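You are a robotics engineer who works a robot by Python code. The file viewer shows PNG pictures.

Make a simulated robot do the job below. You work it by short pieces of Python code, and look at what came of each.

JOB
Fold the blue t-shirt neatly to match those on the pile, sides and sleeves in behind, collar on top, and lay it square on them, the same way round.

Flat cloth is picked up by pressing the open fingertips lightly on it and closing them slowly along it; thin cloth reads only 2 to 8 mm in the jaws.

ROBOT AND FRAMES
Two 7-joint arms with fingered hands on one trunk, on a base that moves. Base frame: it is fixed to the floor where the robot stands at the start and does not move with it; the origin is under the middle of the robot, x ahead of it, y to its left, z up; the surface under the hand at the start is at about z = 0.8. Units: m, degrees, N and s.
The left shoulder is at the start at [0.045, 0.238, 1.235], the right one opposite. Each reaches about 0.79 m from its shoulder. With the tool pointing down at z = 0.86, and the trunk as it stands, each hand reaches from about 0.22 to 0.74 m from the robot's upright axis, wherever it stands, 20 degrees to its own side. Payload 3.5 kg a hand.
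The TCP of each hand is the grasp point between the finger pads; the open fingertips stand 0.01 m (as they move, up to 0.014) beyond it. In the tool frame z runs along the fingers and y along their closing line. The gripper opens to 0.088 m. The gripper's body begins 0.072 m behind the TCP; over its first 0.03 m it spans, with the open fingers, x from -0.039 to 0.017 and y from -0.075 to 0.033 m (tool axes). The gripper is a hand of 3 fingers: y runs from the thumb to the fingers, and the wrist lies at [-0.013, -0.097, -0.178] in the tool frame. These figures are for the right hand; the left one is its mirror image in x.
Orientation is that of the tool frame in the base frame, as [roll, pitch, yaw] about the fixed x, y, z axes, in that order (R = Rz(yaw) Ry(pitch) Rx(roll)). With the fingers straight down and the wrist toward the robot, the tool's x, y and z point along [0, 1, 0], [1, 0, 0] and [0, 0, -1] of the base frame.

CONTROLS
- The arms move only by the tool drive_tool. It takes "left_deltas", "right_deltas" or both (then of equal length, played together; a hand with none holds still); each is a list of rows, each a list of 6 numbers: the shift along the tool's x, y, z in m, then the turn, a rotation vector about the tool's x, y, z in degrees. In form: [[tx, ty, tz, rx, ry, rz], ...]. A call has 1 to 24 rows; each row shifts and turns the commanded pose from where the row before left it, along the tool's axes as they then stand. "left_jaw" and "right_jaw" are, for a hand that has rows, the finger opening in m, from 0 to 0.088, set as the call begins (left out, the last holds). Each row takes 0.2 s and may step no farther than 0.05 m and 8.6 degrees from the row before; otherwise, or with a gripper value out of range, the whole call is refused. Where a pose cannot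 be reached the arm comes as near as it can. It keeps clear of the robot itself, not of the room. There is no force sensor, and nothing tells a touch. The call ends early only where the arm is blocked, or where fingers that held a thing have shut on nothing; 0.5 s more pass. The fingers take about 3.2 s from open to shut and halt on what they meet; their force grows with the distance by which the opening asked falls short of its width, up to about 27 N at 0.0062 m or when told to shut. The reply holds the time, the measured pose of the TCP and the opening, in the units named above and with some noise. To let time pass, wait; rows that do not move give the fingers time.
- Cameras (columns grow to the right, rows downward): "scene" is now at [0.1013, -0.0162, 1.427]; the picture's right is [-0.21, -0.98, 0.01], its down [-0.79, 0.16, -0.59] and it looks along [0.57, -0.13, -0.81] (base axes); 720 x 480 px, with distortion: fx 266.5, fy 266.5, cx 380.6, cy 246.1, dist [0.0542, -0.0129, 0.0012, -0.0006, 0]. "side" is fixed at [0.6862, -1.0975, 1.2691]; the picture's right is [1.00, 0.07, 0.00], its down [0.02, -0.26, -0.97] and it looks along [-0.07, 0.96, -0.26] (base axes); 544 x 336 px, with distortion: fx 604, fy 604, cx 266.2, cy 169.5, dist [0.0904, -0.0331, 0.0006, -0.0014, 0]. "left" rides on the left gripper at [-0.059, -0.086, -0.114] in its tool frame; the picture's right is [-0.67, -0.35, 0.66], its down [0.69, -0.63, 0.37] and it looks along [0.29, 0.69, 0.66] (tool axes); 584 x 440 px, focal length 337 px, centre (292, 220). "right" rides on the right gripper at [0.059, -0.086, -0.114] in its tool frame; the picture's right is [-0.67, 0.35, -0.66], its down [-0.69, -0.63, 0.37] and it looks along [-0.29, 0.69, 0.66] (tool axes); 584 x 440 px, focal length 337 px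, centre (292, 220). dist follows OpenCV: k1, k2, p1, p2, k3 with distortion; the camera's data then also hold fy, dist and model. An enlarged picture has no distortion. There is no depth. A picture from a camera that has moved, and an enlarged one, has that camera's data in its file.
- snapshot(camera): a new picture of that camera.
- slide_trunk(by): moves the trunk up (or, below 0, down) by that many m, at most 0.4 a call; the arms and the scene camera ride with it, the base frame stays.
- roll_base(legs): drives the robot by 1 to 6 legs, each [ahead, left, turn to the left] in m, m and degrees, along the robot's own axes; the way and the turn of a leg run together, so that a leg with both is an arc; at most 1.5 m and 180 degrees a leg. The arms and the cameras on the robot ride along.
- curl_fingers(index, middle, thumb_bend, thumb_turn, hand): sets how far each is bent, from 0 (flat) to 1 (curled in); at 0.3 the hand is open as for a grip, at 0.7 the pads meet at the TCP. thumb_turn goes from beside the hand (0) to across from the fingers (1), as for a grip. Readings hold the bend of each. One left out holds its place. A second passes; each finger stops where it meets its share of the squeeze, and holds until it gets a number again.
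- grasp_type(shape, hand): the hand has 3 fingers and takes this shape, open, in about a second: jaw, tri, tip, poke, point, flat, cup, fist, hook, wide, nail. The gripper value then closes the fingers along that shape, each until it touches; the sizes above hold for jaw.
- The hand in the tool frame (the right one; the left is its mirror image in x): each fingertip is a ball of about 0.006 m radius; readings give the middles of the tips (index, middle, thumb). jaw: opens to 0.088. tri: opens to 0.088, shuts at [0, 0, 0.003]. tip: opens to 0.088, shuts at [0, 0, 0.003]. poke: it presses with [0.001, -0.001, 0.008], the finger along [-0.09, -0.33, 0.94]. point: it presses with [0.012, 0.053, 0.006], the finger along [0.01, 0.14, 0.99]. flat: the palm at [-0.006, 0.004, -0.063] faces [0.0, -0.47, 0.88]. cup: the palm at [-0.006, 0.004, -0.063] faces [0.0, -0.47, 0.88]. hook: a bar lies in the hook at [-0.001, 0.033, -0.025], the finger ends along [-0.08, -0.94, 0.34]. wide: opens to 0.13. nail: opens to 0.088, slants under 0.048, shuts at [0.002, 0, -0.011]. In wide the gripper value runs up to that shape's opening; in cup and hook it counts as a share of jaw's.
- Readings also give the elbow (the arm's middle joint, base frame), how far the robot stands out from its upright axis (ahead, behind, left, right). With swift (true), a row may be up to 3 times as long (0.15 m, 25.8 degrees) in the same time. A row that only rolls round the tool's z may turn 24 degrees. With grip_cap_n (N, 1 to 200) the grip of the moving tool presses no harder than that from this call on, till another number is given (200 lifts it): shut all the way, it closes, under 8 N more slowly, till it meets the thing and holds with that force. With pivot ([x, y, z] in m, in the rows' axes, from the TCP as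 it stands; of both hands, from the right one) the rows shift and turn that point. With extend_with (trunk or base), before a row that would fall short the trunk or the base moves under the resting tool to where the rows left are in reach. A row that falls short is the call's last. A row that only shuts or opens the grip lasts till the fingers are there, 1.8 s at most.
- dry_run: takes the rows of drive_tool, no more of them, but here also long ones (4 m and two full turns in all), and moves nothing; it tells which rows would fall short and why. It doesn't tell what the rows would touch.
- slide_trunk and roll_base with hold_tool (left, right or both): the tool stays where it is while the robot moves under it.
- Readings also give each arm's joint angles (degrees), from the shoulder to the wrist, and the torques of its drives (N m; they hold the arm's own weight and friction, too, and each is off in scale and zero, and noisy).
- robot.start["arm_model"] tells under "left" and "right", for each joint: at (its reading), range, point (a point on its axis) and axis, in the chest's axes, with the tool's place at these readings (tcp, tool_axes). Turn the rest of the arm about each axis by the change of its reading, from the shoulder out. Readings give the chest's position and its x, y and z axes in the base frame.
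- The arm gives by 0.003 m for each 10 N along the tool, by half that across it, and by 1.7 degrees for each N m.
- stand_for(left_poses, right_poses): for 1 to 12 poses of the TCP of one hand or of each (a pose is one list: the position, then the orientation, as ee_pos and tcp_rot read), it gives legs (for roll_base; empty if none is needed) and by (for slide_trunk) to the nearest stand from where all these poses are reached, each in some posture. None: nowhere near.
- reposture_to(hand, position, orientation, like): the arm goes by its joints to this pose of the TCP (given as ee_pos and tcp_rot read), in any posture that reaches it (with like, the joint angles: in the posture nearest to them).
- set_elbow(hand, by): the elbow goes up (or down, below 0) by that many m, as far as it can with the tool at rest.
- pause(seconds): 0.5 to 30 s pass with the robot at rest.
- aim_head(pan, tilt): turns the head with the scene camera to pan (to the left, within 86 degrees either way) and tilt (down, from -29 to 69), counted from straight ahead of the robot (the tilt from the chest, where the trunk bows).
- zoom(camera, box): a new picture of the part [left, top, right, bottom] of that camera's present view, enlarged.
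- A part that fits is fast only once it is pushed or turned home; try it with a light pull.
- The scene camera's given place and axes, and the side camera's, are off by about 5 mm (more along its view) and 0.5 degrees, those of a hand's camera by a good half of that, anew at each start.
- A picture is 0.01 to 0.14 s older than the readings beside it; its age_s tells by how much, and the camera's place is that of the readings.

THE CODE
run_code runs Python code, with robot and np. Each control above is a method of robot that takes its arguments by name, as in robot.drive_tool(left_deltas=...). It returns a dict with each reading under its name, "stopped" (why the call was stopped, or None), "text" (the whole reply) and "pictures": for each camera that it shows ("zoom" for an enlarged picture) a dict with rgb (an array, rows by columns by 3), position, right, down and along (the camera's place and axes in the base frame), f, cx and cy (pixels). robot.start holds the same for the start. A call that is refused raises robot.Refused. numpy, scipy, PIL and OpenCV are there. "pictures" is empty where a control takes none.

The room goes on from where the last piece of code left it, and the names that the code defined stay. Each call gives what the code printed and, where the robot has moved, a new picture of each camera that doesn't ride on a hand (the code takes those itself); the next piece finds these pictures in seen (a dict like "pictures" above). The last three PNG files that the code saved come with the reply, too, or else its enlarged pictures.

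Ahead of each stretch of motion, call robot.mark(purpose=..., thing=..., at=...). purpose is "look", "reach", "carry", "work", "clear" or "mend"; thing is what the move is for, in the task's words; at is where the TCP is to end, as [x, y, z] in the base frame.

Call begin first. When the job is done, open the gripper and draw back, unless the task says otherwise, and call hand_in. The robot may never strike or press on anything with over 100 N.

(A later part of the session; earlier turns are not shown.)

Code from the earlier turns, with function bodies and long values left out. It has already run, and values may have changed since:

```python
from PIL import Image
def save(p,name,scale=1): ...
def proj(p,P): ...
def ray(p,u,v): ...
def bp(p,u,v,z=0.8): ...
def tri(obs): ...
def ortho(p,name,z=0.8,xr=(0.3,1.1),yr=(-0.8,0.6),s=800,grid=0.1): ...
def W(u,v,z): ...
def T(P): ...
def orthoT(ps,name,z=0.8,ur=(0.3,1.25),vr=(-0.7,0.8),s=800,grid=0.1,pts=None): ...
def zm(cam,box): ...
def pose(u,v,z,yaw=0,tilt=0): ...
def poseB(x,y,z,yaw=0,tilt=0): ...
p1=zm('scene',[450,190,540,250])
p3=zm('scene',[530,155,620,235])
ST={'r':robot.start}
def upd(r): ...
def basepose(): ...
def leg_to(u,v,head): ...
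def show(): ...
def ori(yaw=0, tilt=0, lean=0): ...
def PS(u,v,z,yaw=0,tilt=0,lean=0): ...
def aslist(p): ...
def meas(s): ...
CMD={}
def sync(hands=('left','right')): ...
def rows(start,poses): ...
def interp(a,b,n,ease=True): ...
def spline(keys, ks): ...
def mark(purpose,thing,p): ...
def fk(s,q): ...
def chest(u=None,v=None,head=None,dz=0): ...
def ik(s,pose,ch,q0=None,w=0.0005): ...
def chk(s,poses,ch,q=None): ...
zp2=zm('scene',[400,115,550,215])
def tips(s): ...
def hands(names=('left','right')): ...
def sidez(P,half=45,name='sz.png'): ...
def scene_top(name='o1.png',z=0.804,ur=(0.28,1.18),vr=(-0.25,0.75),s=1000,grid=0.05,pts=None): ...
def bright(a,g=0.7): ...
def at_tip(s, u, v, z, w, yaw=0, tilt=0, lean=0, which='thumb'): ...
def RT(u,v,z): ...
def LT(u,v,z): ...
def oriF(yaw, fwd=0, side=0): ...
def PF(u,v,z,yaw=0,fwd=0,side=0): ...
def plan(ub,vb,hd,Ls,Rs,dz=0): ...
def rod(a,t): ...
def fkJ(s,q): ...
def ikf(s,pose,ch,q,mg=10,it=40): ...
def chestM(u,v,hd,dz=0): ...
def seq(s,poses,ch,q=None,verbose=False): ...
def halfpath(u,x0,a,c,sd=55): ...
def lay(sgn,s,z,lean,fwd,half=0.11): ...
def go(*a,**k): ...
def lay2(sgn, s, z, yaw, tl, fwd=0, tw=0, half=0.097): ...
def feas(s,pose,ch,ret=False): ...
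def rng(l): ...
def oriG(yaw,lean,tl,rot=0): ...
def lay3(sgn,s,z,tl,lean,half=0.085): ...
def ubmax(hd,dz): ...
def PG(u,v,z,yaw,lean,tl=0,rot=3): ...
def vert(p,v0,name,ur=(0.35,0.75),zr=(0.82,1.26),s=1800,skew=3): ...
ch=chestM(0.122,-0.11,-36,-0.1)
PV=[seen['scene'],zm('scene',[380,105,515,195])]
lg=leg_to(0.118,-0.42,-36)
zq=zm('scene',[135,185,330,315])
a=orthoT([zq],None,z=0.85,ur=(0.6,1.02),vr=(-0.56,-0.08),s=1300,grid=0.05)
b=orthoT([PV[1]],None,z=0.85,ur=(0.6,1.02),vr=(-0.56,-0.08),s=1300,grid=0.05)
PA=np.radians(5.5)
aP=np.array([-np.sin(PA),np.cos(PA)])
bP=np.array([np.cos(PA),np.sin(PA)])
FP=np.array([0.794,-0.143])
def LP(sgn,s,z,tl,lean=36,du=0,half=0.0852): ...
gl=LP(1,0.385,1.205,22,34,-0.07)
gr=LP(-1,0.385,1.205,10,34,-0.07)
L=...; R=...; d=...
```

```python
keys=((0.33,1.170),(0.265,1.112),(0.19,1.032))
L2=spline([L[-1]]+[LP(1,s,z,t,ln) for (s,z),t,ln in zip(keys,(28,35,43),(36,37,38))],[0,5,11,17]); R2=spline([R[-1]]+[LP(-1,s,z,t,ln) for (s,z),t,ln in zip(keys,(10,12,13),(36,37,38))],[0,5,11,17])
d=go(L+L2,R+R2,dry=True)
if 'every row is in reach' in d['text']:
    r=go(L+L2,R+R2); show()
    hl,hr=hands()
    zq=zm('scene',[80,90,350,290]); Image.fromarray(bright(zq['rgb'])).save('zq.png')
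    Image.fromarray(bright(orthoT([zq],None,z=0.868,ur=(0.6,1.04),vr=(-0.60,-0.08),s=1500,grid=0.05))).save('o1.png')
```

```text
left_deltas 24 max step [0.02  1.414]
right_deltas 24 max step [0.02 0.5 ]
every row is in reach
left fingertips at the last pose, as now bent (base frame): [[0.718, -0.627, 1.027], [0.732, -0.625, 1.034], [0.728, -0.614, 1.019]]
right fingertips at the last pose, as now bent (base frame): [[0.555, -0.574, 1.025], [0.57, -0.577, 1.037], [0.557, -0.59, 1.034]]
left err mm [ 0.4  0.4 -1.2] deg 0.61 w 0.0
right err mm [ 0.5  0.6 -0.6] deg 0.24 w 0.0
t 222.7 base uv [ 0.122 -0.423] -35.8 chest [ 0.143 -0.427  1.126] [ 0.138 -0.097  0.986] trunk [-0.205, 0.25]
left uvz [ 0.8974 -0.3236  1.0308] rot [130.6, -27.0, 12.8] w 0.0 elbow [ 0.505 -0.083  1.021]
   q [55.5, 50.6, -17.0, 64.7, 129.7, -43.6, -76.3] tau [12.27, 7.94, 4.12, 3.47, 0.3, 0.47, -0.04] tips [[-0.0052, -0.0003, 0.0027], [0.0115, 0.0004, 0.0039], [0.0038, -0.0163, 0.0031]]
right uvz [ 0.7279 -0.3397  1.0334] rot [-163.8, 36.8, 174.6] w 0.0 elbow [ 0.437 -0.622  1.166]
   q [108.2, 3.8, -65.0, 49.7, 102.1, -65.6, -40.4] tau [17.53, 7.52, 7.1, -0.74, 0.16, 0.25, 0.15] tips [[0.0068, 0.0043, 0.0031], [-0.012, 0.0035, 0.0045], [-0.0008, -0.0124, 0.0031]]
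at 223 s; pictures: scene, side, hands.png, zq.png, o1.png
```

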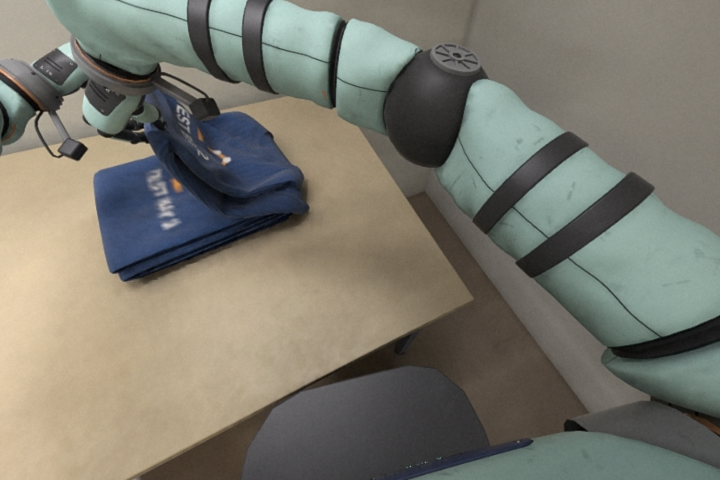

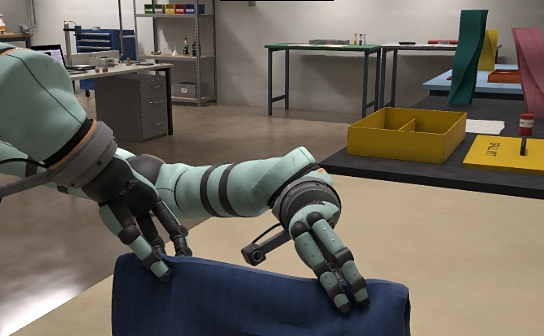

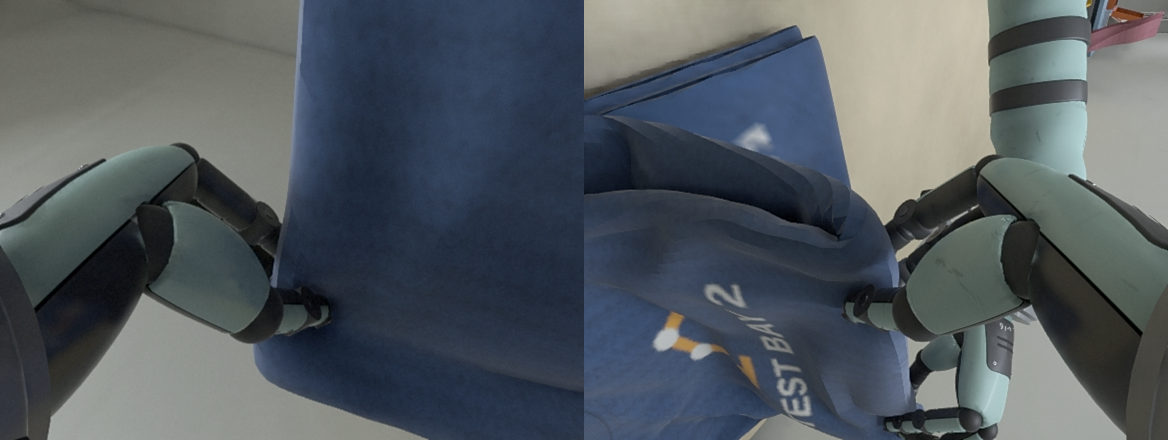

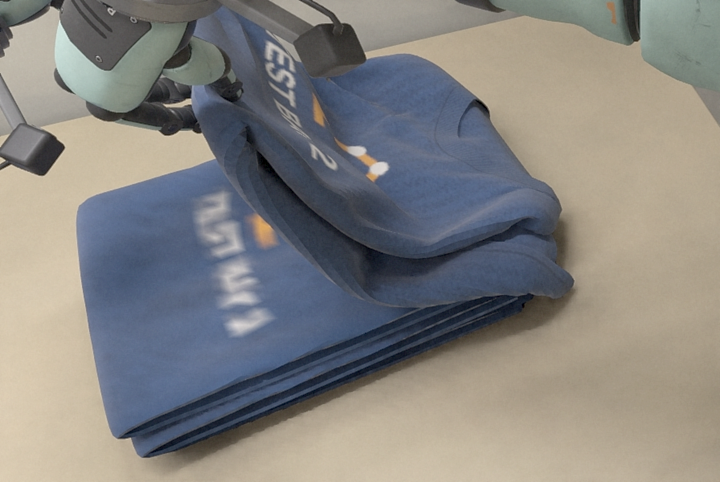

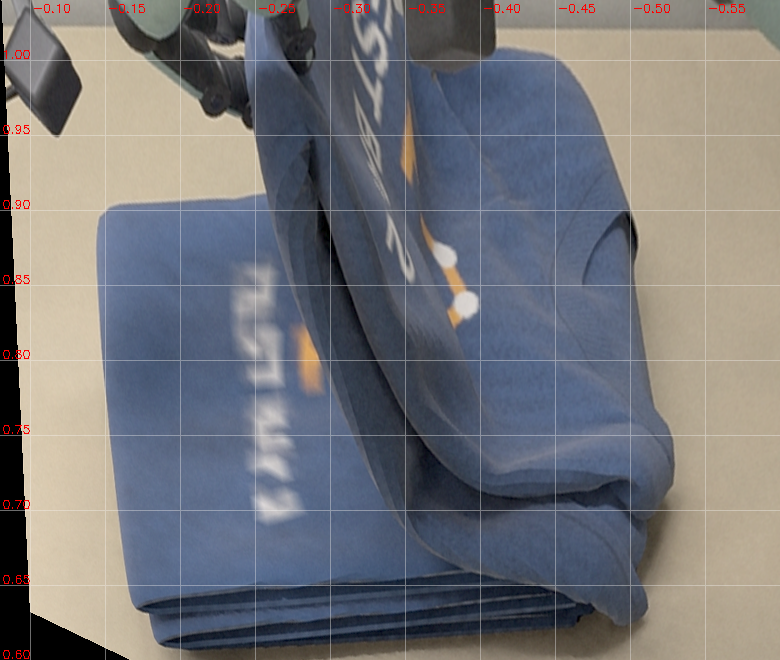

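```python
lg=leg_to(0.122,-0.16,-36); print(lg)
r=upd(robot.roll_base(legs=[lg],hold_tool='both')); show(); sync()
keys=((0.125,0.962),(0.07,0.908),(0.035,0.886))
L=spline([CMD['left']]+[LP(1,s,z,t,ln) for (s,z),t,ln in zip(keys,(47,50,52),(38,36,35))],[0,6,12,16]); R=spline([CMD['right']]+[LP(-1,s,z,t,ln) for (s,z),t,ln in zip(keys,(30,45,52),(37,35,33))],[0,6,12,16])
d=go(L+interp(L[-1],LP(1,0.008,0.878,52,35),4),R+interp(R[-1],LP(-1,0.008,0.878,55,33),4),dry=True)
if 'every row is in reach' in d['text']:
    r=go(L,R); show()
    hl,hr=hands()
    zq=zm('scene',[130,70,460,290]); Image.fromarray(bright(zq['rgb'])).save('zq.png')
    Image.fromarray(bright(orthoT([zq],None,z=0.872,ur=(0.6,1.04),vr=(-0.60,-0.08),s=1500,grid=0.05))).save('o1.png')
```

```text
[-0.06758288462072078, 0.2542802999186389, -0.20000000000000284]
t 228.7 base uv [ 0.116 -0.156] -36.2 chest [ 0.143 -0.166  1.127] [ 0.137 -0.099  0.986] trunk [-0.205, 0.25]
left uvz [ 0.8983 -0.3256  1.0305] rot [130.6, -26.9, 12.6] w 0.0 elbow [0.546 0.005 1.053]
   q [78.1, 24.7, -36.4, 45.2, 110.8, -20.8, -73.1] tau [16.28, 3.9, 3.26, 3.41, 0.08, 0.48, -0.05] tips [[-0.0052, -0.0003, 0.0027], [0.0115, 0.0004, 0.0039], [0.0038, -0.0163, 0.0031]]
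right uvz [ 0.7277 -0.3414  1.0333] rot [-163.8, 36.9, 174.4] w 0.0 elbow [ 0.395 -0.566  1.144]
   q [92.1, 41.1, -58.8, 76.9, 113.0, -71.7, -54.0] tau [17.76, 6.39, 8.86, -0.58, 0.23, 0.25, 0.14] tips [[0.0068, 0.0043, 0.0031], [-0.012, 0.0035, 0.0045], [-0.0008, -0.0124, 0.0031]]
left_deltas 20 max step [0.017 0.83 ]
right_deltas 20 max step [0.017 3.002]
right hand would fall short: row 19, 20 (row 19: the arm would meet the robot's body; short by 0.003 m and 0.0 degrees; the last pose is in reach with the trunk moved by -0.2 m; with extend_with the robot looks for a place from which the rows are in reach)
left fingertips at the last pose, as now bent (base frame): [[0.766, -0.45, 0.875], [0.781, -0.448, 0.881], [0.777, -0.439, 0.865]]
right fingertips at the last pose, as now bent (base frame): [[0.602, -0.404, 0.873], [0.62, -0.401, 0.879], [0.607, -0.411, 0.888]]
at 229 s; pictures: scene, side
```

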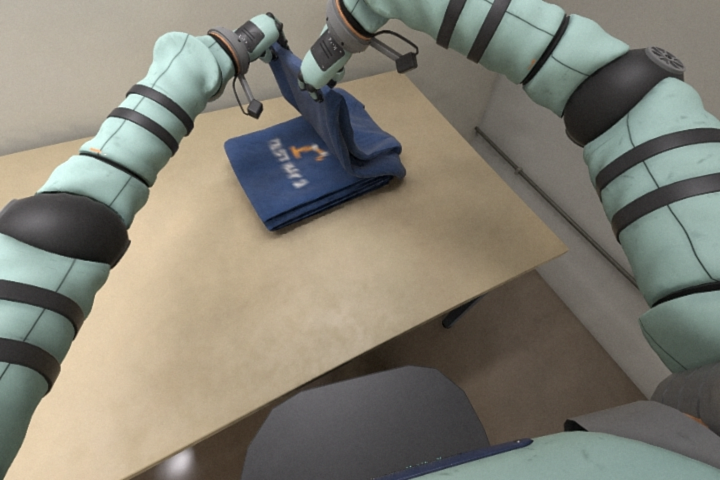

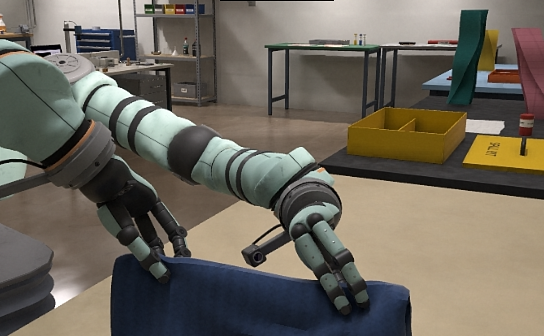

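```python
r=go(L,R); show()
hl,hr=hands()
zq=zm('scene',[160,70,460,270]); Image.fromarray(bright(zq['rgb'])).save('zq.png')
Image.fromarray(bright(orthoT([zq],None,z=0.872,ur=(0.6,1.04),vr=(-0.60,-0.08),s=1500,grid=0.05))).save('o1.png')
```

```text
left err mm [-0.9  0.7  0.3] deg 0.34 w 0.0
right err mm [0.3 0.9 0.2] deg 0.31 w 0.0
t 232.5 base uv [ 0.116 -0.156] -36.2 chest [ 0.142 -0.164  1.127] [ 0.138 -0.098  0.986] trunk [-0.205, 0.25]
left uvz [ 0.8813 -0.169   0.8863] rot [122.5, -21.0, 13.4] w 0.0 elbow [0.491 0.066 0.94 ]
   q [51.8, 22.9, -2.7, 46.5, 133.4, -48.9, -104.7] tau [13.22, 4.57, 1.14, 4.59, 0.2, 0.28, -0.02] tips [[-0.0052, -0.0003, 0.0027], [0.0115, 0.0004, 0.0039], [0.0033, -0.0159, 0.0024]]
right uvz [ 0.7129 -0.1851  0.8882] rot [-123.3, 19.3, -168.5] w 0.0 elbow [ 0.433 -0.346  1.112]
   q [100.9, -1.5, -82.9, 48.9, 90.3, -85.5, -32.3] tau [16.25, 6.28, 6.08, -0.88, -0.13, 0.08, 0.17] tips [[0.0068, 0.0043, 0.0031], [-0.0107, 0.0021, 0.0034], [-0.0001, -0.0126, 0.0039]]
at 233 s; pictures: scene, side, hands.png, zq.png, o1.png
```

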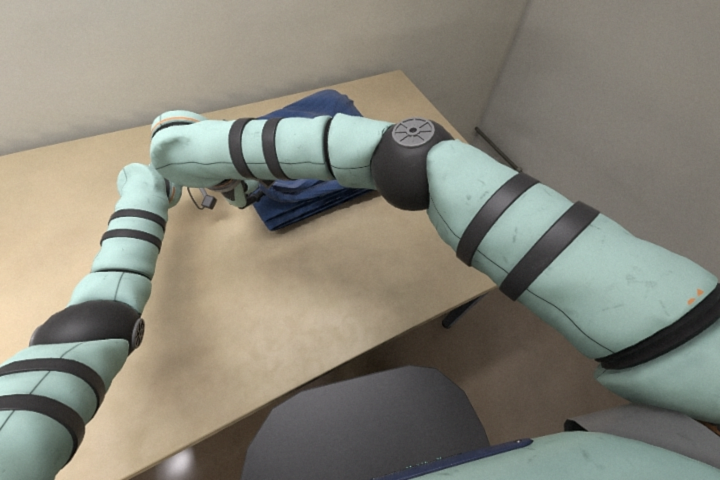

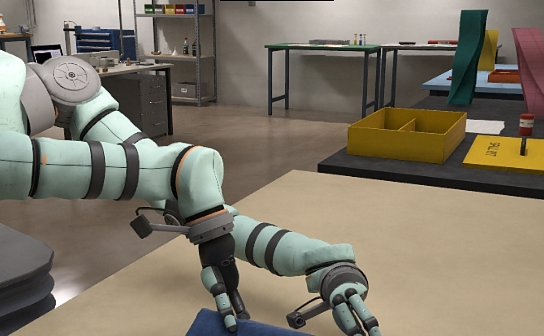

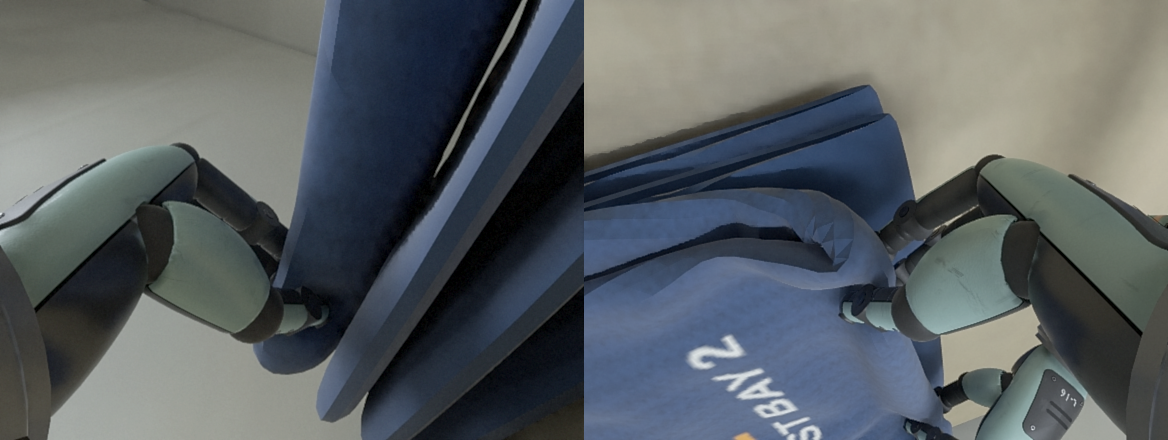

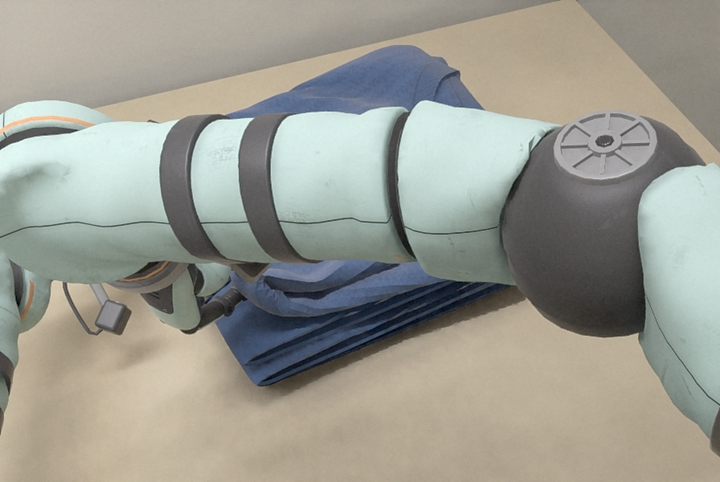

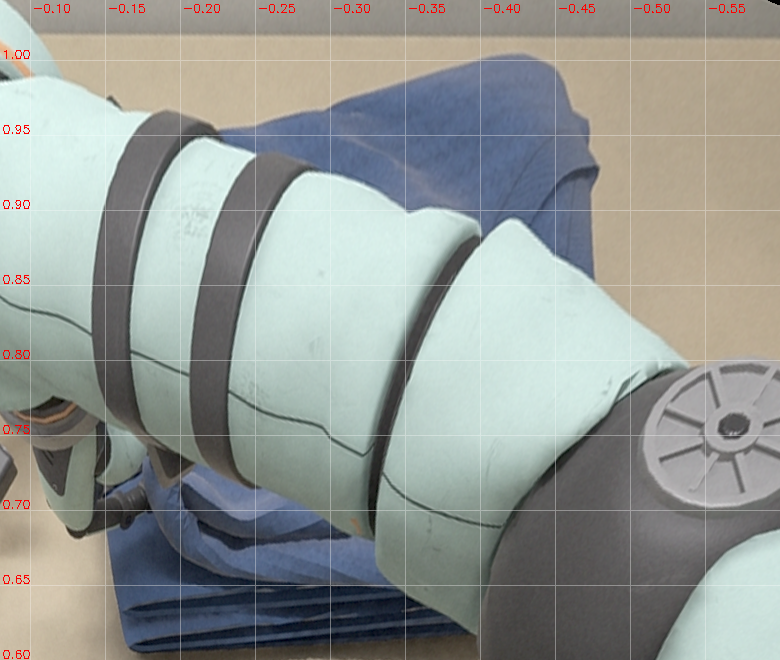

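```python
k1=zm('scene',[300,78,390,138]); Image.fromarray(bright(k1['rgb'])).save('k1.png')
lg=leg_to(0.118,-0.065,-36); print(lg)
r=upd(robot.roll_base(legs=[lg],hold_tool='both')); show(); sync()
uv,_=proj(seen['scene'] if False else robot.snapshot(camera='scene')['pictures']['scene'],W(0.91,-0.47,0.88)); x,y=int(uv[0]),int(uv[1])
k2=zm('scene',[x-50,y-25,x+40,y+35]); Image.fromarray(bright(k2['rgb'])).save('k2.png')
zq=zm('scene',[190,60,490,260]); Image.fromarray(bright(zq['rgb'])).save('zq.png')
```

```text
[-0.021991474862544144, 0.0888285878286486, 0.20000000000000284]
t 235.3 base uv [ 0.122 -0.07 ] -35.5 chest [ 0.144 -0.075  1.127] [ 0.137 -0.098  0.986] trunk [-0.205, 0.249]
left uvz [ 0.8821 -0.1707  0.886 ] rot [122.5, -20.8, 13.7] w 0.0 elbow [0.503 0.093 0.961]
   q [60.4, 13.8, -3.9, 35.4, 133.3, -42.9, -114.7] tau [14.23, 2.8, 1.1, 4.59, 0.27, 0.06, -0.09] tips [[-0.0052, -0.0003, 0.0027], [0.0115, 0.0004, 0.0039], [0.0033, -0.0159, 0.0024]]
right uvz [ 0.7125 -0.1873  0.888 ] rot [-123.4, 19.4, -168.7] w 0.0 elbow [ 0.44  -0.351  1.122]
   q [97.7, 16.6, -84.9, 68.8, 88.8, -84.2, -30.2] tau [17.6, 5.51, 7.39, -1.24, -0.07, -0.02, 0.1] tips [[0.0068, 0.0043, 0.0031], [-0.0107, 0.0021, 0.0034], [-0.0001, -0.0126, 0.0039]]
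at 235 s; pictures: scene, side, k1.png, k2.png, zq.png
```

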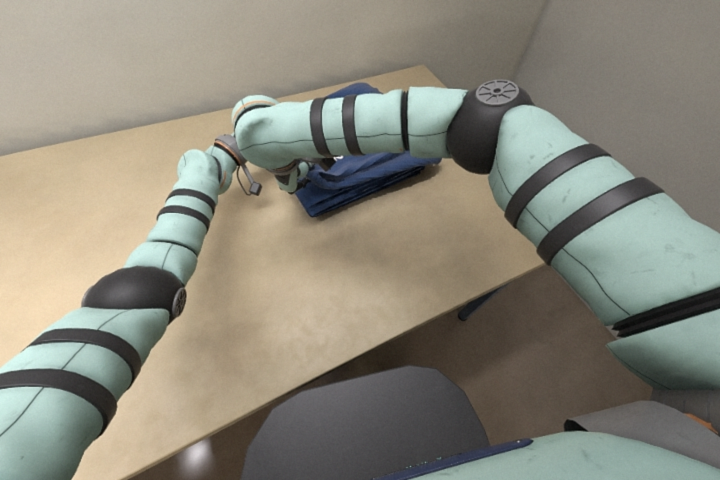

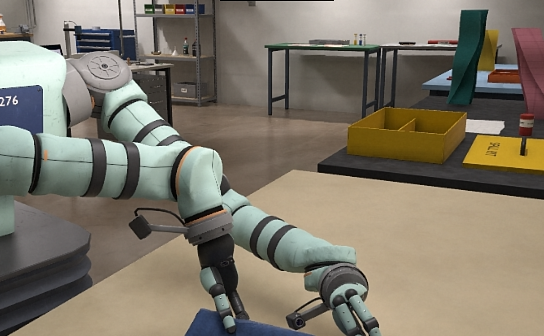

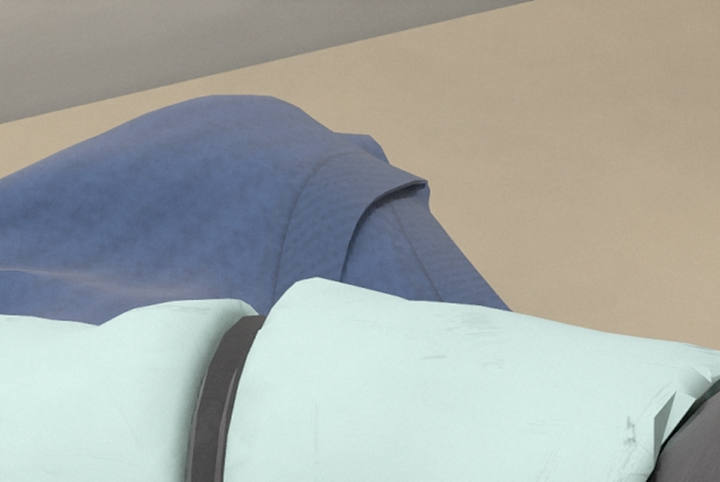

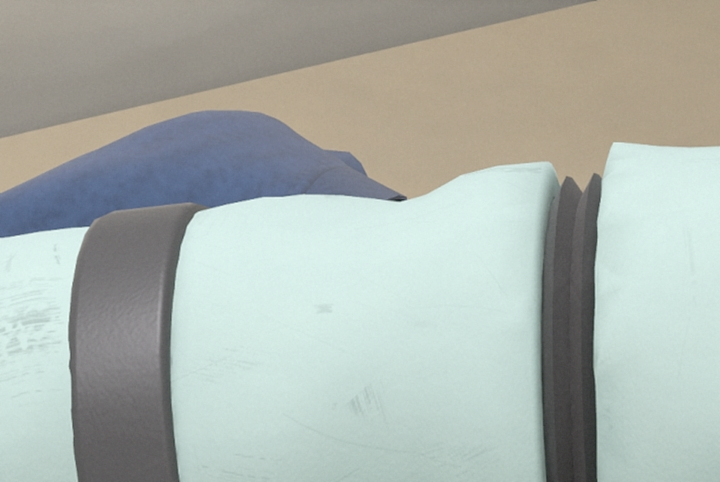

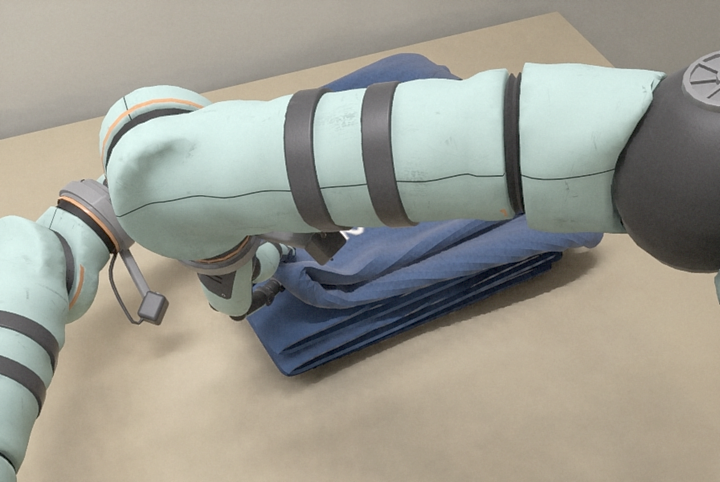

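```python
X,res=tri([(k1,427,182),(k2,405,199)]); print('collar far',np.round(T(X),4),res)
X,res=tri([(k1,369,135),(k2,349,152)]); print('hem far',np.round(T(X),4),res)
for z in (0.84,0.85,0.86): print(z,np.round(T(bp(zq,600,238,z)),3))
hl,hr=hands()
Image.fromarray(bright(orthoT([hr],None,z=0.865,ur=(0.58,0.86),vr=(-0.42,-0.1),s=2200,grid=0.02))).save('o1.png')
```

```text
collar far [ 0.9371 -0.4845  0.8647] [array([-0., -0.]), array([ 0. , -0.3])]
hem far [ 0.9581 -0.4723  0.8729] [array([-0.2, -0.7]), array([0.2, 0.4])]
0.84 [ 0.665 -0.51   0.84 ]
0.85 [ 0.656 -0.501  0.85 ]
0.86 [ 0.648 -0.493  0.86 ]
at 235 s; pictures: hands.png, o1.png
```

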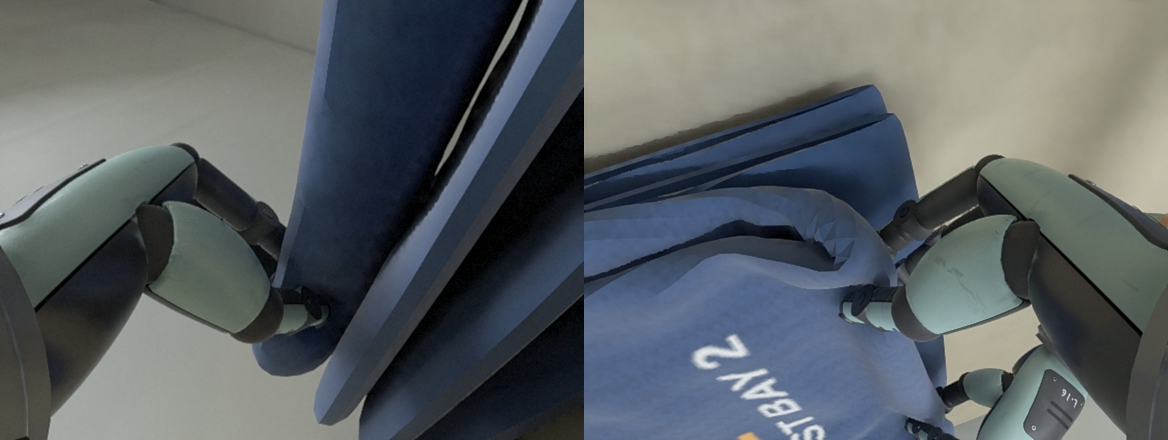

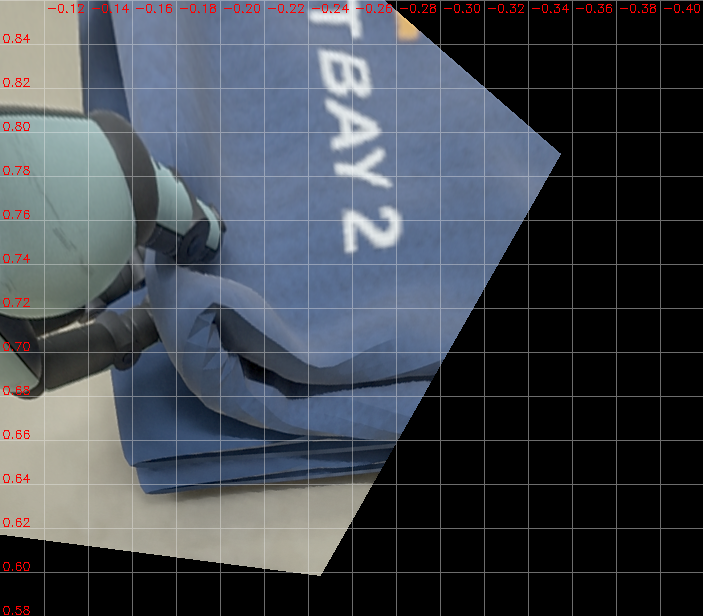

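```python
def LQ(sgn,s,z,tl,lean,rot=8.0,half=0.0852,du=0.0):
    c=FP-s*aP+du*bP; b=np.array([np.cos(np.radians(rot)),np.sin(np.radians(rot))]); p=c+sgn*half*b
    return (W(p[0],p[1],z),oriG(-90*sgn,lean,tl,rot))
gl=LQ(1,0.018,0.881,53,34); gr=LQ(-1,0.018,0.884,56,32)
L1=interp(CMD['left'],gl,6); R1=interp(CMD['right'],gr,6)
L=spline([gl,LQ(1,0.017,0.882,53,34),LQ(1,0.008,0.883,53,34),LQ(1,-0.03,0.89,48,34),LQ(1,-0.045,0.95,30,34,du=-0.02)],[0,3,5,9,15])
R=spline([gr,LQ(-1,0.017,0.885,56,32),LQ(-1,0.008,0.886,55,32),LQ(-1,-0.028,0.895,46,31),LQ(-1,-0.035,0.95,15,25,du=-0.06)],[0,3,5,9,15])
d=go(L1+L,R1+R,dry=True)
if 'every row is in reach' in d['text']:
    r=go(L1,R1)
    mark('clear','blue t-shirt',L[-1])
    r=go(L,R,lj=0.026,rj=0.026); show()
    hl,hr=hands()
```

```text
left_deltas 21 max step [0.015 3.907]
right_deltas 21 max step [0.02  6.819]
every row is in reach
left fingertips at the last pose, as now bent (base frame): [[0.762, -0.39, 0.946], [0.776, -0.39, 0.953], [0.772, -0.376, 0.942]]
right fingertips at the last pose, as now bent (base frame): [[0.555, -0.346, 0.943], [0.571, -0.349, 0.95], [0.558, -0.363, 0.949]]
left err mm [-0.7 -0.7  0.5] deg 0.21 w 0.0
right err mm [ 0.8 -0.3 -0.1] deg 0.23 w 0.0
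left err mm [-0.1  1.   0.5] deg 0.14 w 0.027
right err mm [ 0.7  0.4 -0.4] deg 0.15 w 0.027
t 241.7 base uv [ 0.122 -0.07 ] -35.5 chest [ 0.144 -0.074  1.127] [ 0.137 -0.097  0.986] trunk [-0.205, 0.249]
left uvz [ 0.8541 -0.0872  0.9505] rot [145.3, -29.0, 5.6] w 0.027 elbow [0.521 0.247 1.033]
   q [62.0, 50.0, -44.3, 76.0, 97.3, -24.3, -47.6] tau [12.84, 4.97, 5.21, 2.05, 0.12, 0.4, -0.02] tips [[-0.0049, 0.0193, 0.0017], [0.0093, 0.0192, 0.0032], [-0.0001, -0.0184, 0.002]]
right uvz [ 0.6472 -0.1254  0.9496] rot [-163.4, 24.0, 173.9] w 0.027 elbow [ 0.424 -0.42   1.119]
   q [91.7, 28.9, -66.9, 86.8, 104.0, -74.7, -26.9] tau [16.6, 5.75, 9.01, -0.67, 0.15, 0.18, 0.12] tips [[0.0047, 0.0191, 0.003], [-0.01, 0.019, 0.0031], [0.0005, -0.0194, 0.0015]]
at 242 s; pictures: scene, side, hands.png
```

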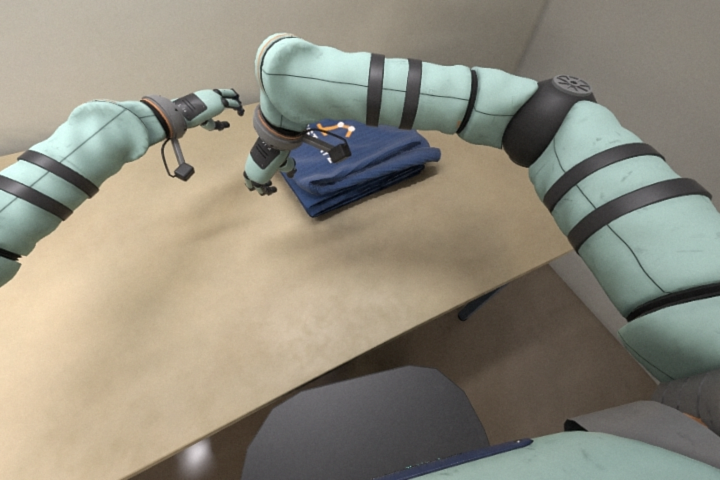

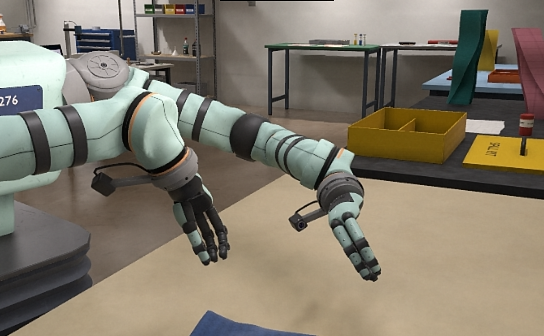

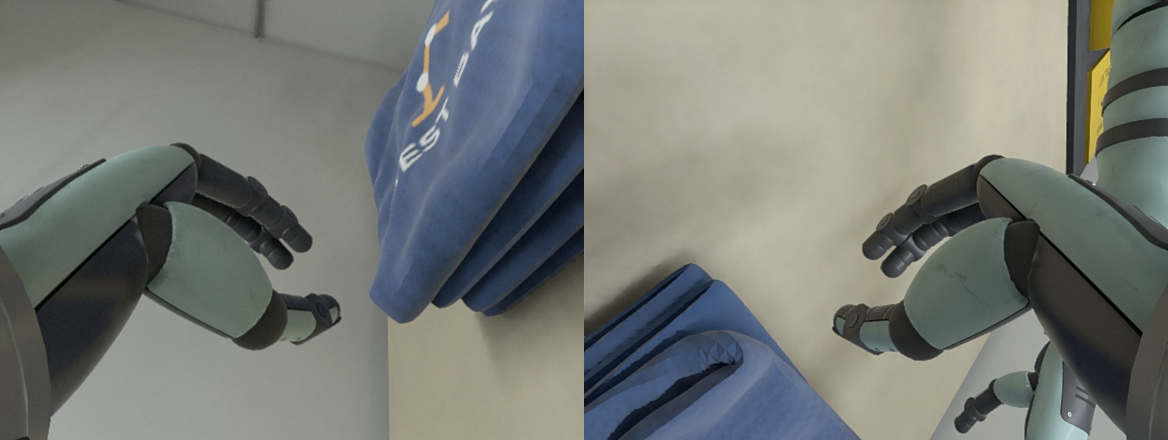

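```python
show()
l,r=hands()
p=robot.snapshot(camera='scene')['pictures']['scene']
from PIL import Image
Image.fromarray(p['rgb']).resize((1440,960),Image.LANCZOS).save('s.png')
```

```text
t 241.7 base uv [ 0.122 -0.07 ] -35.5 chest [ 0.144 -0.074  1.127] [ 0.137 -0.097  0.986] trunk [-0.205, 0.249]
left uvz [ 0.8541 -0.0872  0.9505] rot [145.3, -29.0, 5.6] w 0.027 elbow [0.521 0.247 1.033]
   q [62.0, 50.0, -44.3, 76.0, 97.3, -24.3, -47.6] tau [12.84, 4.97, 5.21, 2.05, 0.12, 0.4, -0.02] tips [[-0.0049, 0.0193, 0.0017], [0.0093, 0.0192, 0.0032], [-0.0001, -0.0184, 0.002]]
right uvz [ 0.6472 -0.1254  0.9496] rot [-163.4, 24.0, 173.9] w 0.027 elbow [ 0.424 -0.42   1.119]
   q [91.7, 28.9, -66.9, 86.8, 104.0, -74.7, -26.9] tau [16.6, 5.75, 9.01, -0.67, 0.15, 0.18, 0.12] tips [[0.0047, 0.0191, 0.003], [-0.01, 0.019, 0.0031], [0.0005, -0.0194, 0.0015]]
at 242 s; pictures: hands.png, s.png
```

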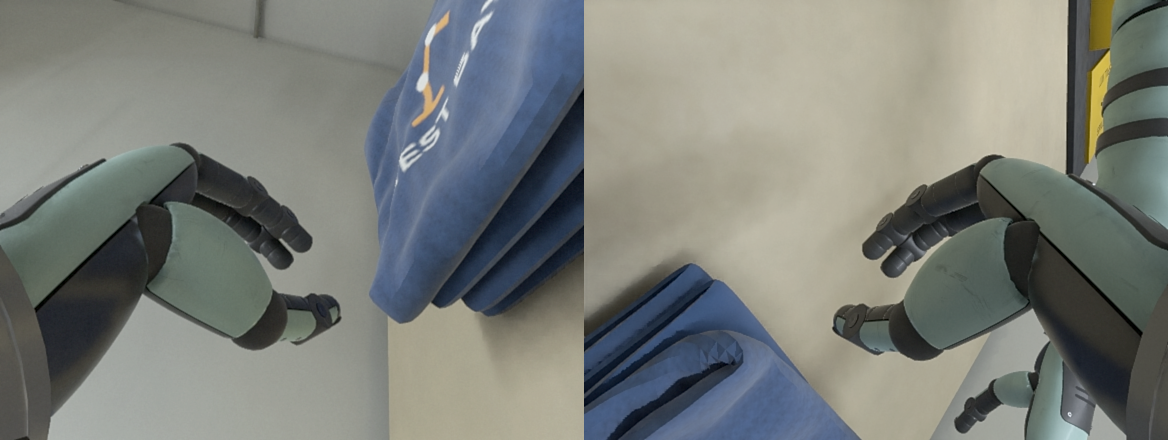

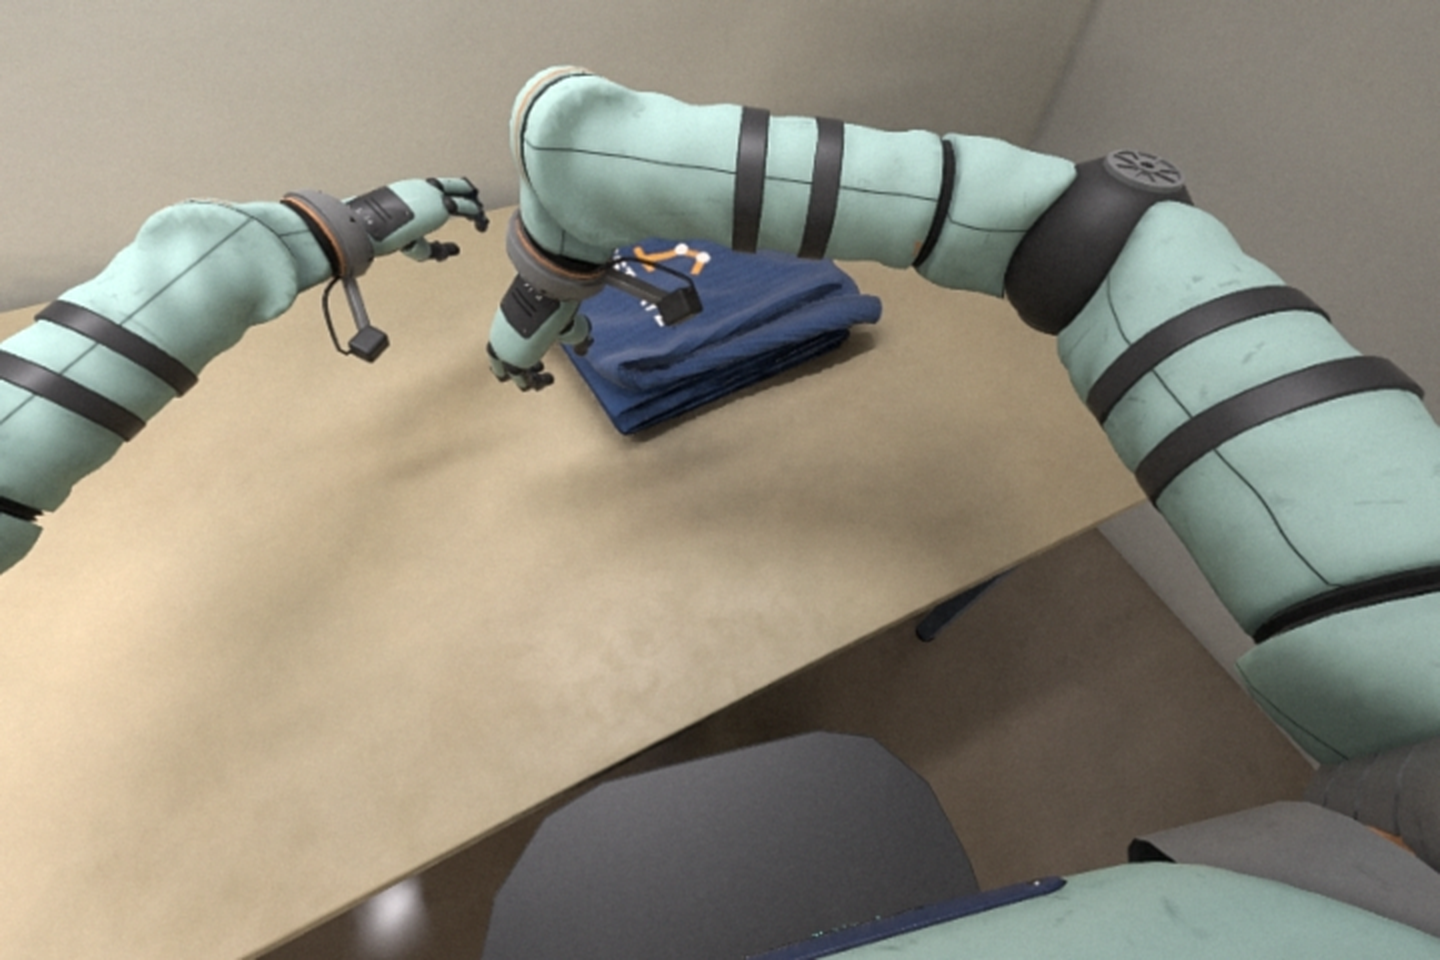

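```python
z1=zm('scene',[260,100,460,233])
save(z1,'z1.png') if False else Image.fromarray(bright(z1['rgb']) if False else z1['rgb']).resize((1440,960),Image.LANCZOS).save('z1.png')
ps=scene_top(ur=(0.55,1.05),vr=(-0.62,-0.02),s=1600,z=0.865)
```

```text
at 242 s; pictures: z1.png, o1.png
```

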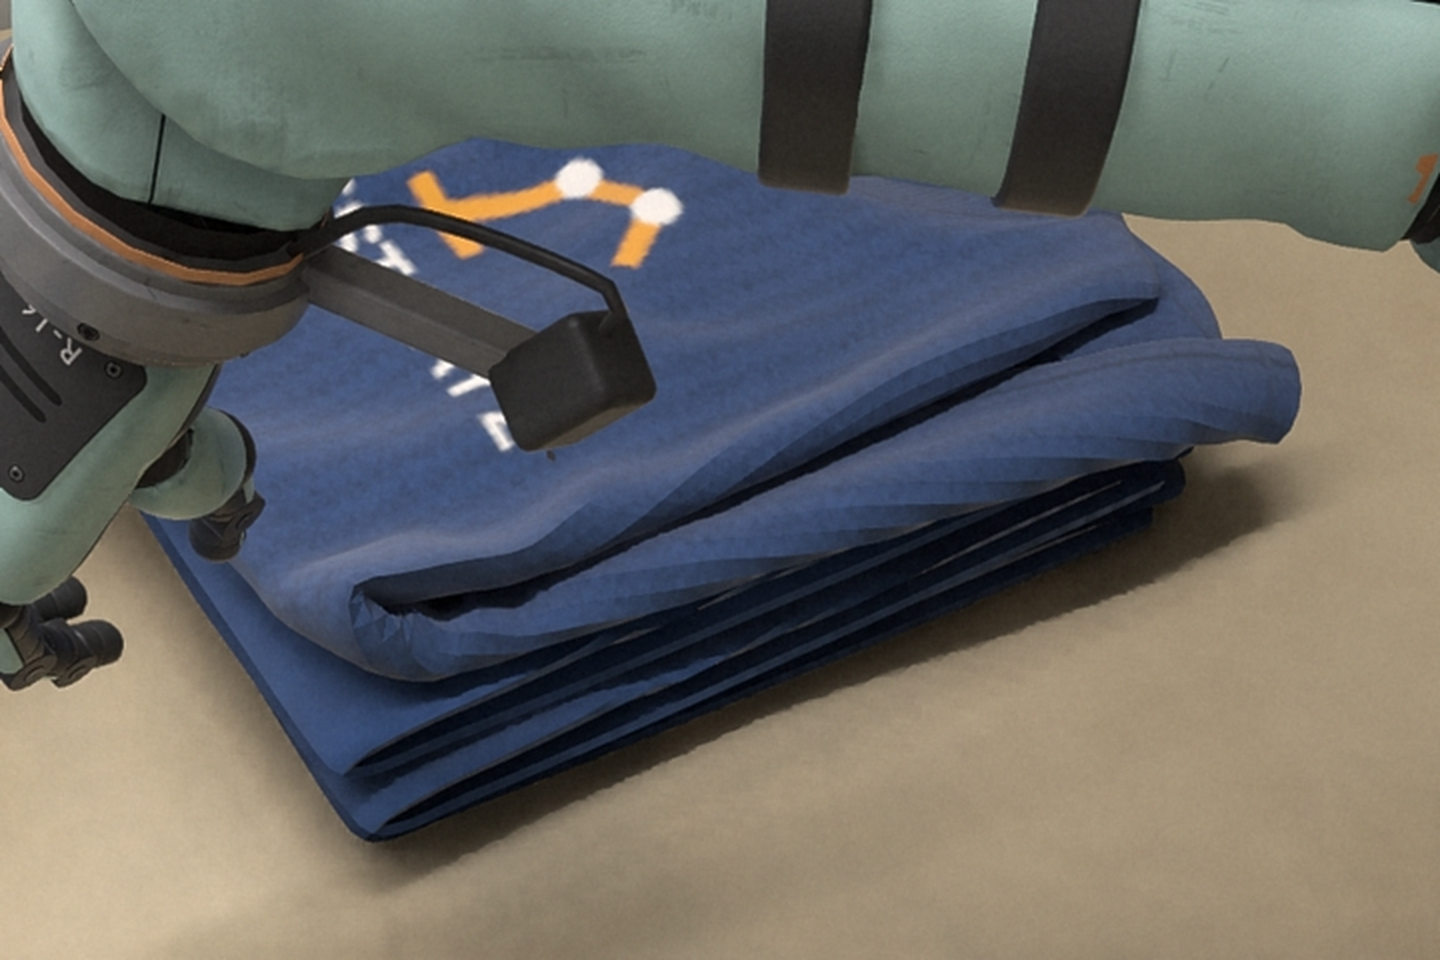

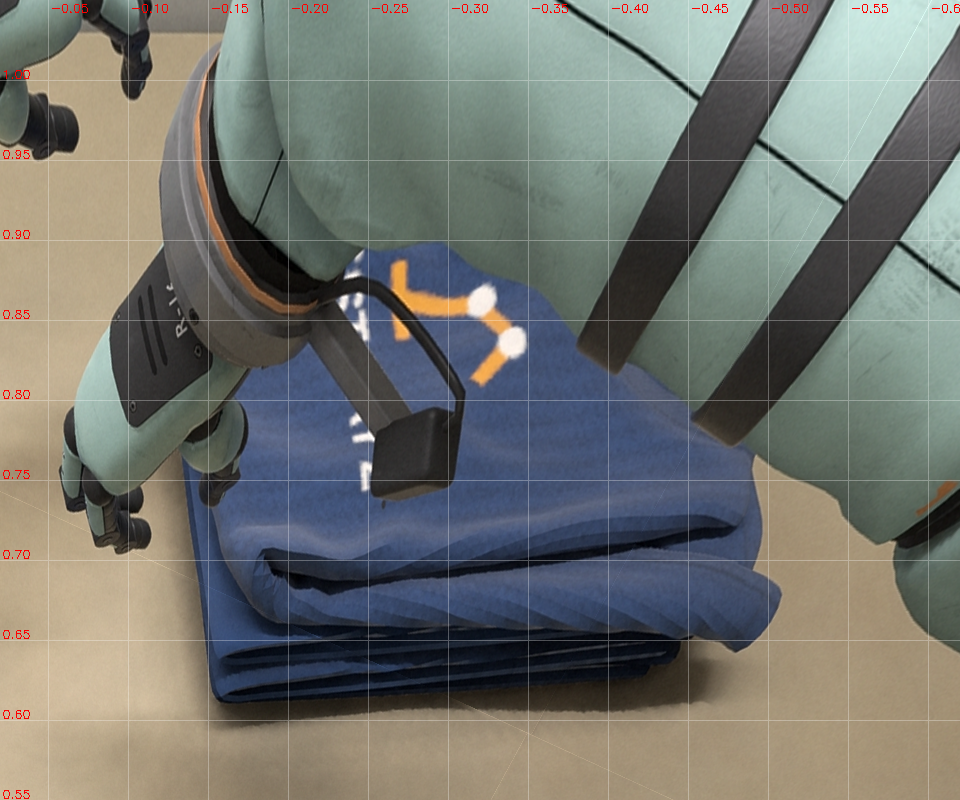

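```python
p=robot.snapshot(camera='scene')['pictures']['scene']
for px in [(550,263),(600,322),(650,380)]:
    print(np.round(T(bp(p,*px,z=0.0)),3))
print({k:v for k,v in ST['r'].items() if k not in('pictures','text')}.keys())
print(ST['r']['text'][-900:])
for hd in (-21,-28,-36):
  for vb in (-0.25,-0.33):
    ch=chestM(0.122,vb,hd,-0.1)
    print(hd,vb,[ (nm,feas(s,ps_,ch)) for nm,s,ps_ in [
      ('Lpin','left',PF(0.685,-0.36,0.865,0,20,-15)),
      ('Ldrag','left',PF(0.82,-0.42,0.87,0,30,-20)),
      ('Lfar','left',PF(0.93,-0.42,0.87,0,45,-20)),
      ('Rpin','right',PF(0.68,-0.47,0.865,0,20,15)),
      ('Rdrag','right',PF(0.82,-0.44,0.87,0,30,10)),
      ('Rfar','right',PF(0.95,-0.44,0.87,0,45,10))]])
```

```text
[ 0.432 -1.307  0.   ]
[ 0.085 -1.288  0.   ]
[-0.186 -1.277  0.   ]
dict_keys(['stopped', 'clock', 'left_ee_pos', 'left_tcp_rot', 'left_grip_width', 'left_shape', 'left_bend', 'left_fingertips', 'left_joint angles', 'left_joint torques', 'left_elbow', 'right_ee_pos', 'right_tcp_rot', 'right_grip_width', 'right_shape', 'right_bend', 'right_fingertips', 'right_joint angles', 'right_joint torques', 'right_elbow', "left joints allow a turn about the tool's z of", "right joints allow a turn about the tool's z of", 'trunk travel left (down, up)', 'robot x, y, heading', 'stands out', 'chest position', 'chest axes', 'head pan, tilt'])
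7, 5.21, 2.05, 0.12, 0.4, -0.02]
left_elbow: [0.575, 0.044, 1.033]
right_ee_pos: [0.5593, -0.349, 0.9496]
right_tcp_rot: [-163.4, 24.0, 173.9]
right_grip_width: 0.027
right_shape: jaw
right_bend: [0.58, 0.58, 0.58, 1.0]
right_fingertips: [[0.0047, 0.0191, 0.003], [-0.01, 0.019, 0.0031], [0.0005, -0.0194, 0.0015]]
right_joint angles: [91.7, 28.9, -66.9, 86.8, 104.0, -74.7, -26.9]
right_joint torques: [16.6, 5.75, 9.01, -0.67, 0.15, 0.18, 0.12]
right_elbow: [0.245, -0.544, 1.119]
left joints allow a turn about the tool's z of: [240.0, 0.0]
right joints allow a turn about the tool's z of: [150.0, -210.0]
trunk travel left (down, up): [-0.205, 0.249]
robot x, y, heading: [0.0886, -0.109, -35.5]
stands out: [0.74, 0.26, 0.48, 0.32]
chest position: [0.1075, -0.121, 1.1274]
chest axes: [[0.8005, -0.5753, -0.168], [0.5835, 0.8121, -0.0012], [0.1371, -0.097, 0.9858]]
head pan, tilt: [-11.9, 50.4]
-21 -0.25 [('Lpin', True), ('Ldrag', False), ('Lfar', False), ('Rpin', True), ('Rdrag', True), ('Rfar', True)]
-21 -0.33 [('Lpin', True), ('Ldrag', True), ('Lfar', False), ('Rpin', True), ('Rdrag', True), ('Rfar', False)]
-28 -0.25 [('Lpin', True), ('Ldrag', True), ('Lfar', False), ('Rpin', True), ('Rdrag', True), ('Rfar', False)]
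-28 -0.33 [('Lpin', True), ('Ldrag', True), ('Lfar', False), ('Rpin', True), ('Rdrag', True), ('Rfar', False)]
-36 -0.25 [('Lpin', True), ('Ldrag', True), ('Lfar', False), ('Rpin', True), ('Rdrag', True), ('Rfar', False)]
-36 -0.33 [('Lpin', True), ('Ldrag', True), ('Lfar', True), ('Rpin', True), ('Rdrag', True), ('Rfar', False)]
at 242 s; pictures: none, as the robot has not moved
```

```python
Lr=PF(0.64,0.11,0.99,-20,20,-15); Rr=PF(0.56,-0.42,0.99,30,15,10)
for s,k in (('left',Lr),('right',Rr)):
    print(s,np.degrees((k[1]*CMD[s][1].inv()).magnitude()))
Lm=interp(CMD['left'],Lr,2,False)[0]; Rm=interp(CMD['right'],Rr,2,False)[0]
Rm=(W(0.585,-0.26,0.985),Rm[1])
L=spline([CMD['left'],Lm,Lr],[0,7,14]); R=spline([CMD['right'],Rm,Rr],[0,7,14])
go(L,R,dry=True)
print(leg_to(0.122,-0.31,-33))
```

```text
left 59.47569003734308
right 79.2326597547132
left_deltas 14 max step [0.021 4.248]
right_deltas 14 max step [0.025 5.659]
every row is in reach
left fingertips at the last pose, as now bent (base frame): [[0.648, -0.141, 0.996], [0.657, -0.13, 0.994], [0.623, -0.116, 0.981]]
right fingertips at the last pose, as now bent (base frame): [[0.391, -0.585, 0.992], [0.393, -0.599, 0.992], [0.355, -0.595, 0.981]]
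[0.05522718275418017, -0.23356988443222904, 2.5]
at 242 s; pictures: scene, side
```

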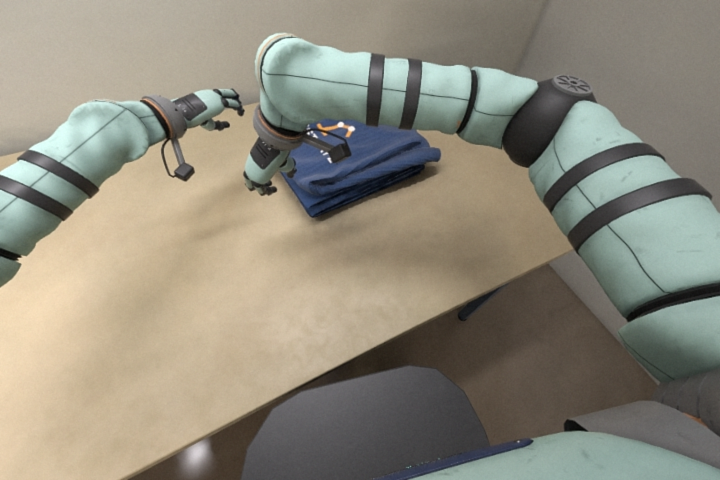

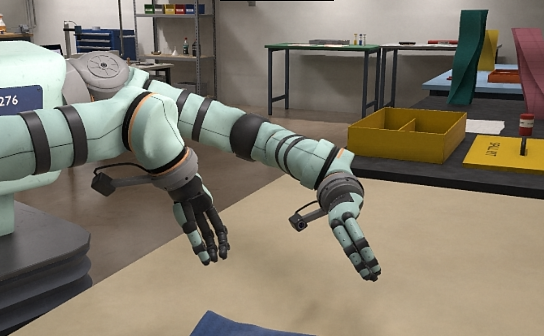

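```python
L=spline([CMD['left'],Lm,Lr],[0,6,12]); R=spline([CMD['right'],Rm,Rr],[0,6,12])
mark('clear','blue t-shirt',Rr)
go(L,R)
ps=scene_top(ur=(0.55,1.05),vr=(-0.62,-0.02),s=1600,z=0.875)
zA=zm('scene',[260,85,460,218]); save(zA,'z1.png',2)
hl,hr=hands()
show()
```

```text
left err mm [-1.   0.9  0.3] deg 0.48 w 0.027
right err mm [-0.1  0.7 -0.3] deg 0.23 w 0.027
t 245.2 base uv [ 0.122 -0.07 ] -35.5 chest [ 0.142 -0.075  1.127] [ 0.136 -0.097  0.986] trunk [-0.205, 0.249]
left uvz [0.639  0.1109 0.9903] rot [156.3, 7.2, 49.7] w 0.027 elbow [0.339 0.425 1.052]
   q [3.4, 76.3, 10.5, 139.3, 60.6, -66.1, 73.6] tau [3.35, 7.94, 4.44, 1.13, -0.25, 0.25, -0.04] tips [[-0.0049, 0.0193, 0.0017], [0.0093, 0.0192, 0.0032], [-0.0001, -0.0184, 0.002]]
right uvz [ 0.5599 -0.4193  0.9897] rot [162.1, -1.4, 98.1] w 0.027 elbow [ 0.173 -0.618  1.151]
   q [59.0, 89.0, -49.0, 117.5, 103.3, -35.5, 9.2] tau [10.74, 10.71, 8.83, -1.1, 0.2, 0.34, 0.15] tips [[0.0047, 0.0191, 0.003], [-0.01, 0.019, 0.0031], [0.0005, -0.0194, 0.0015]]
at 245 s; pictures: scene, side, o1.png, z1.png, hands.png
```

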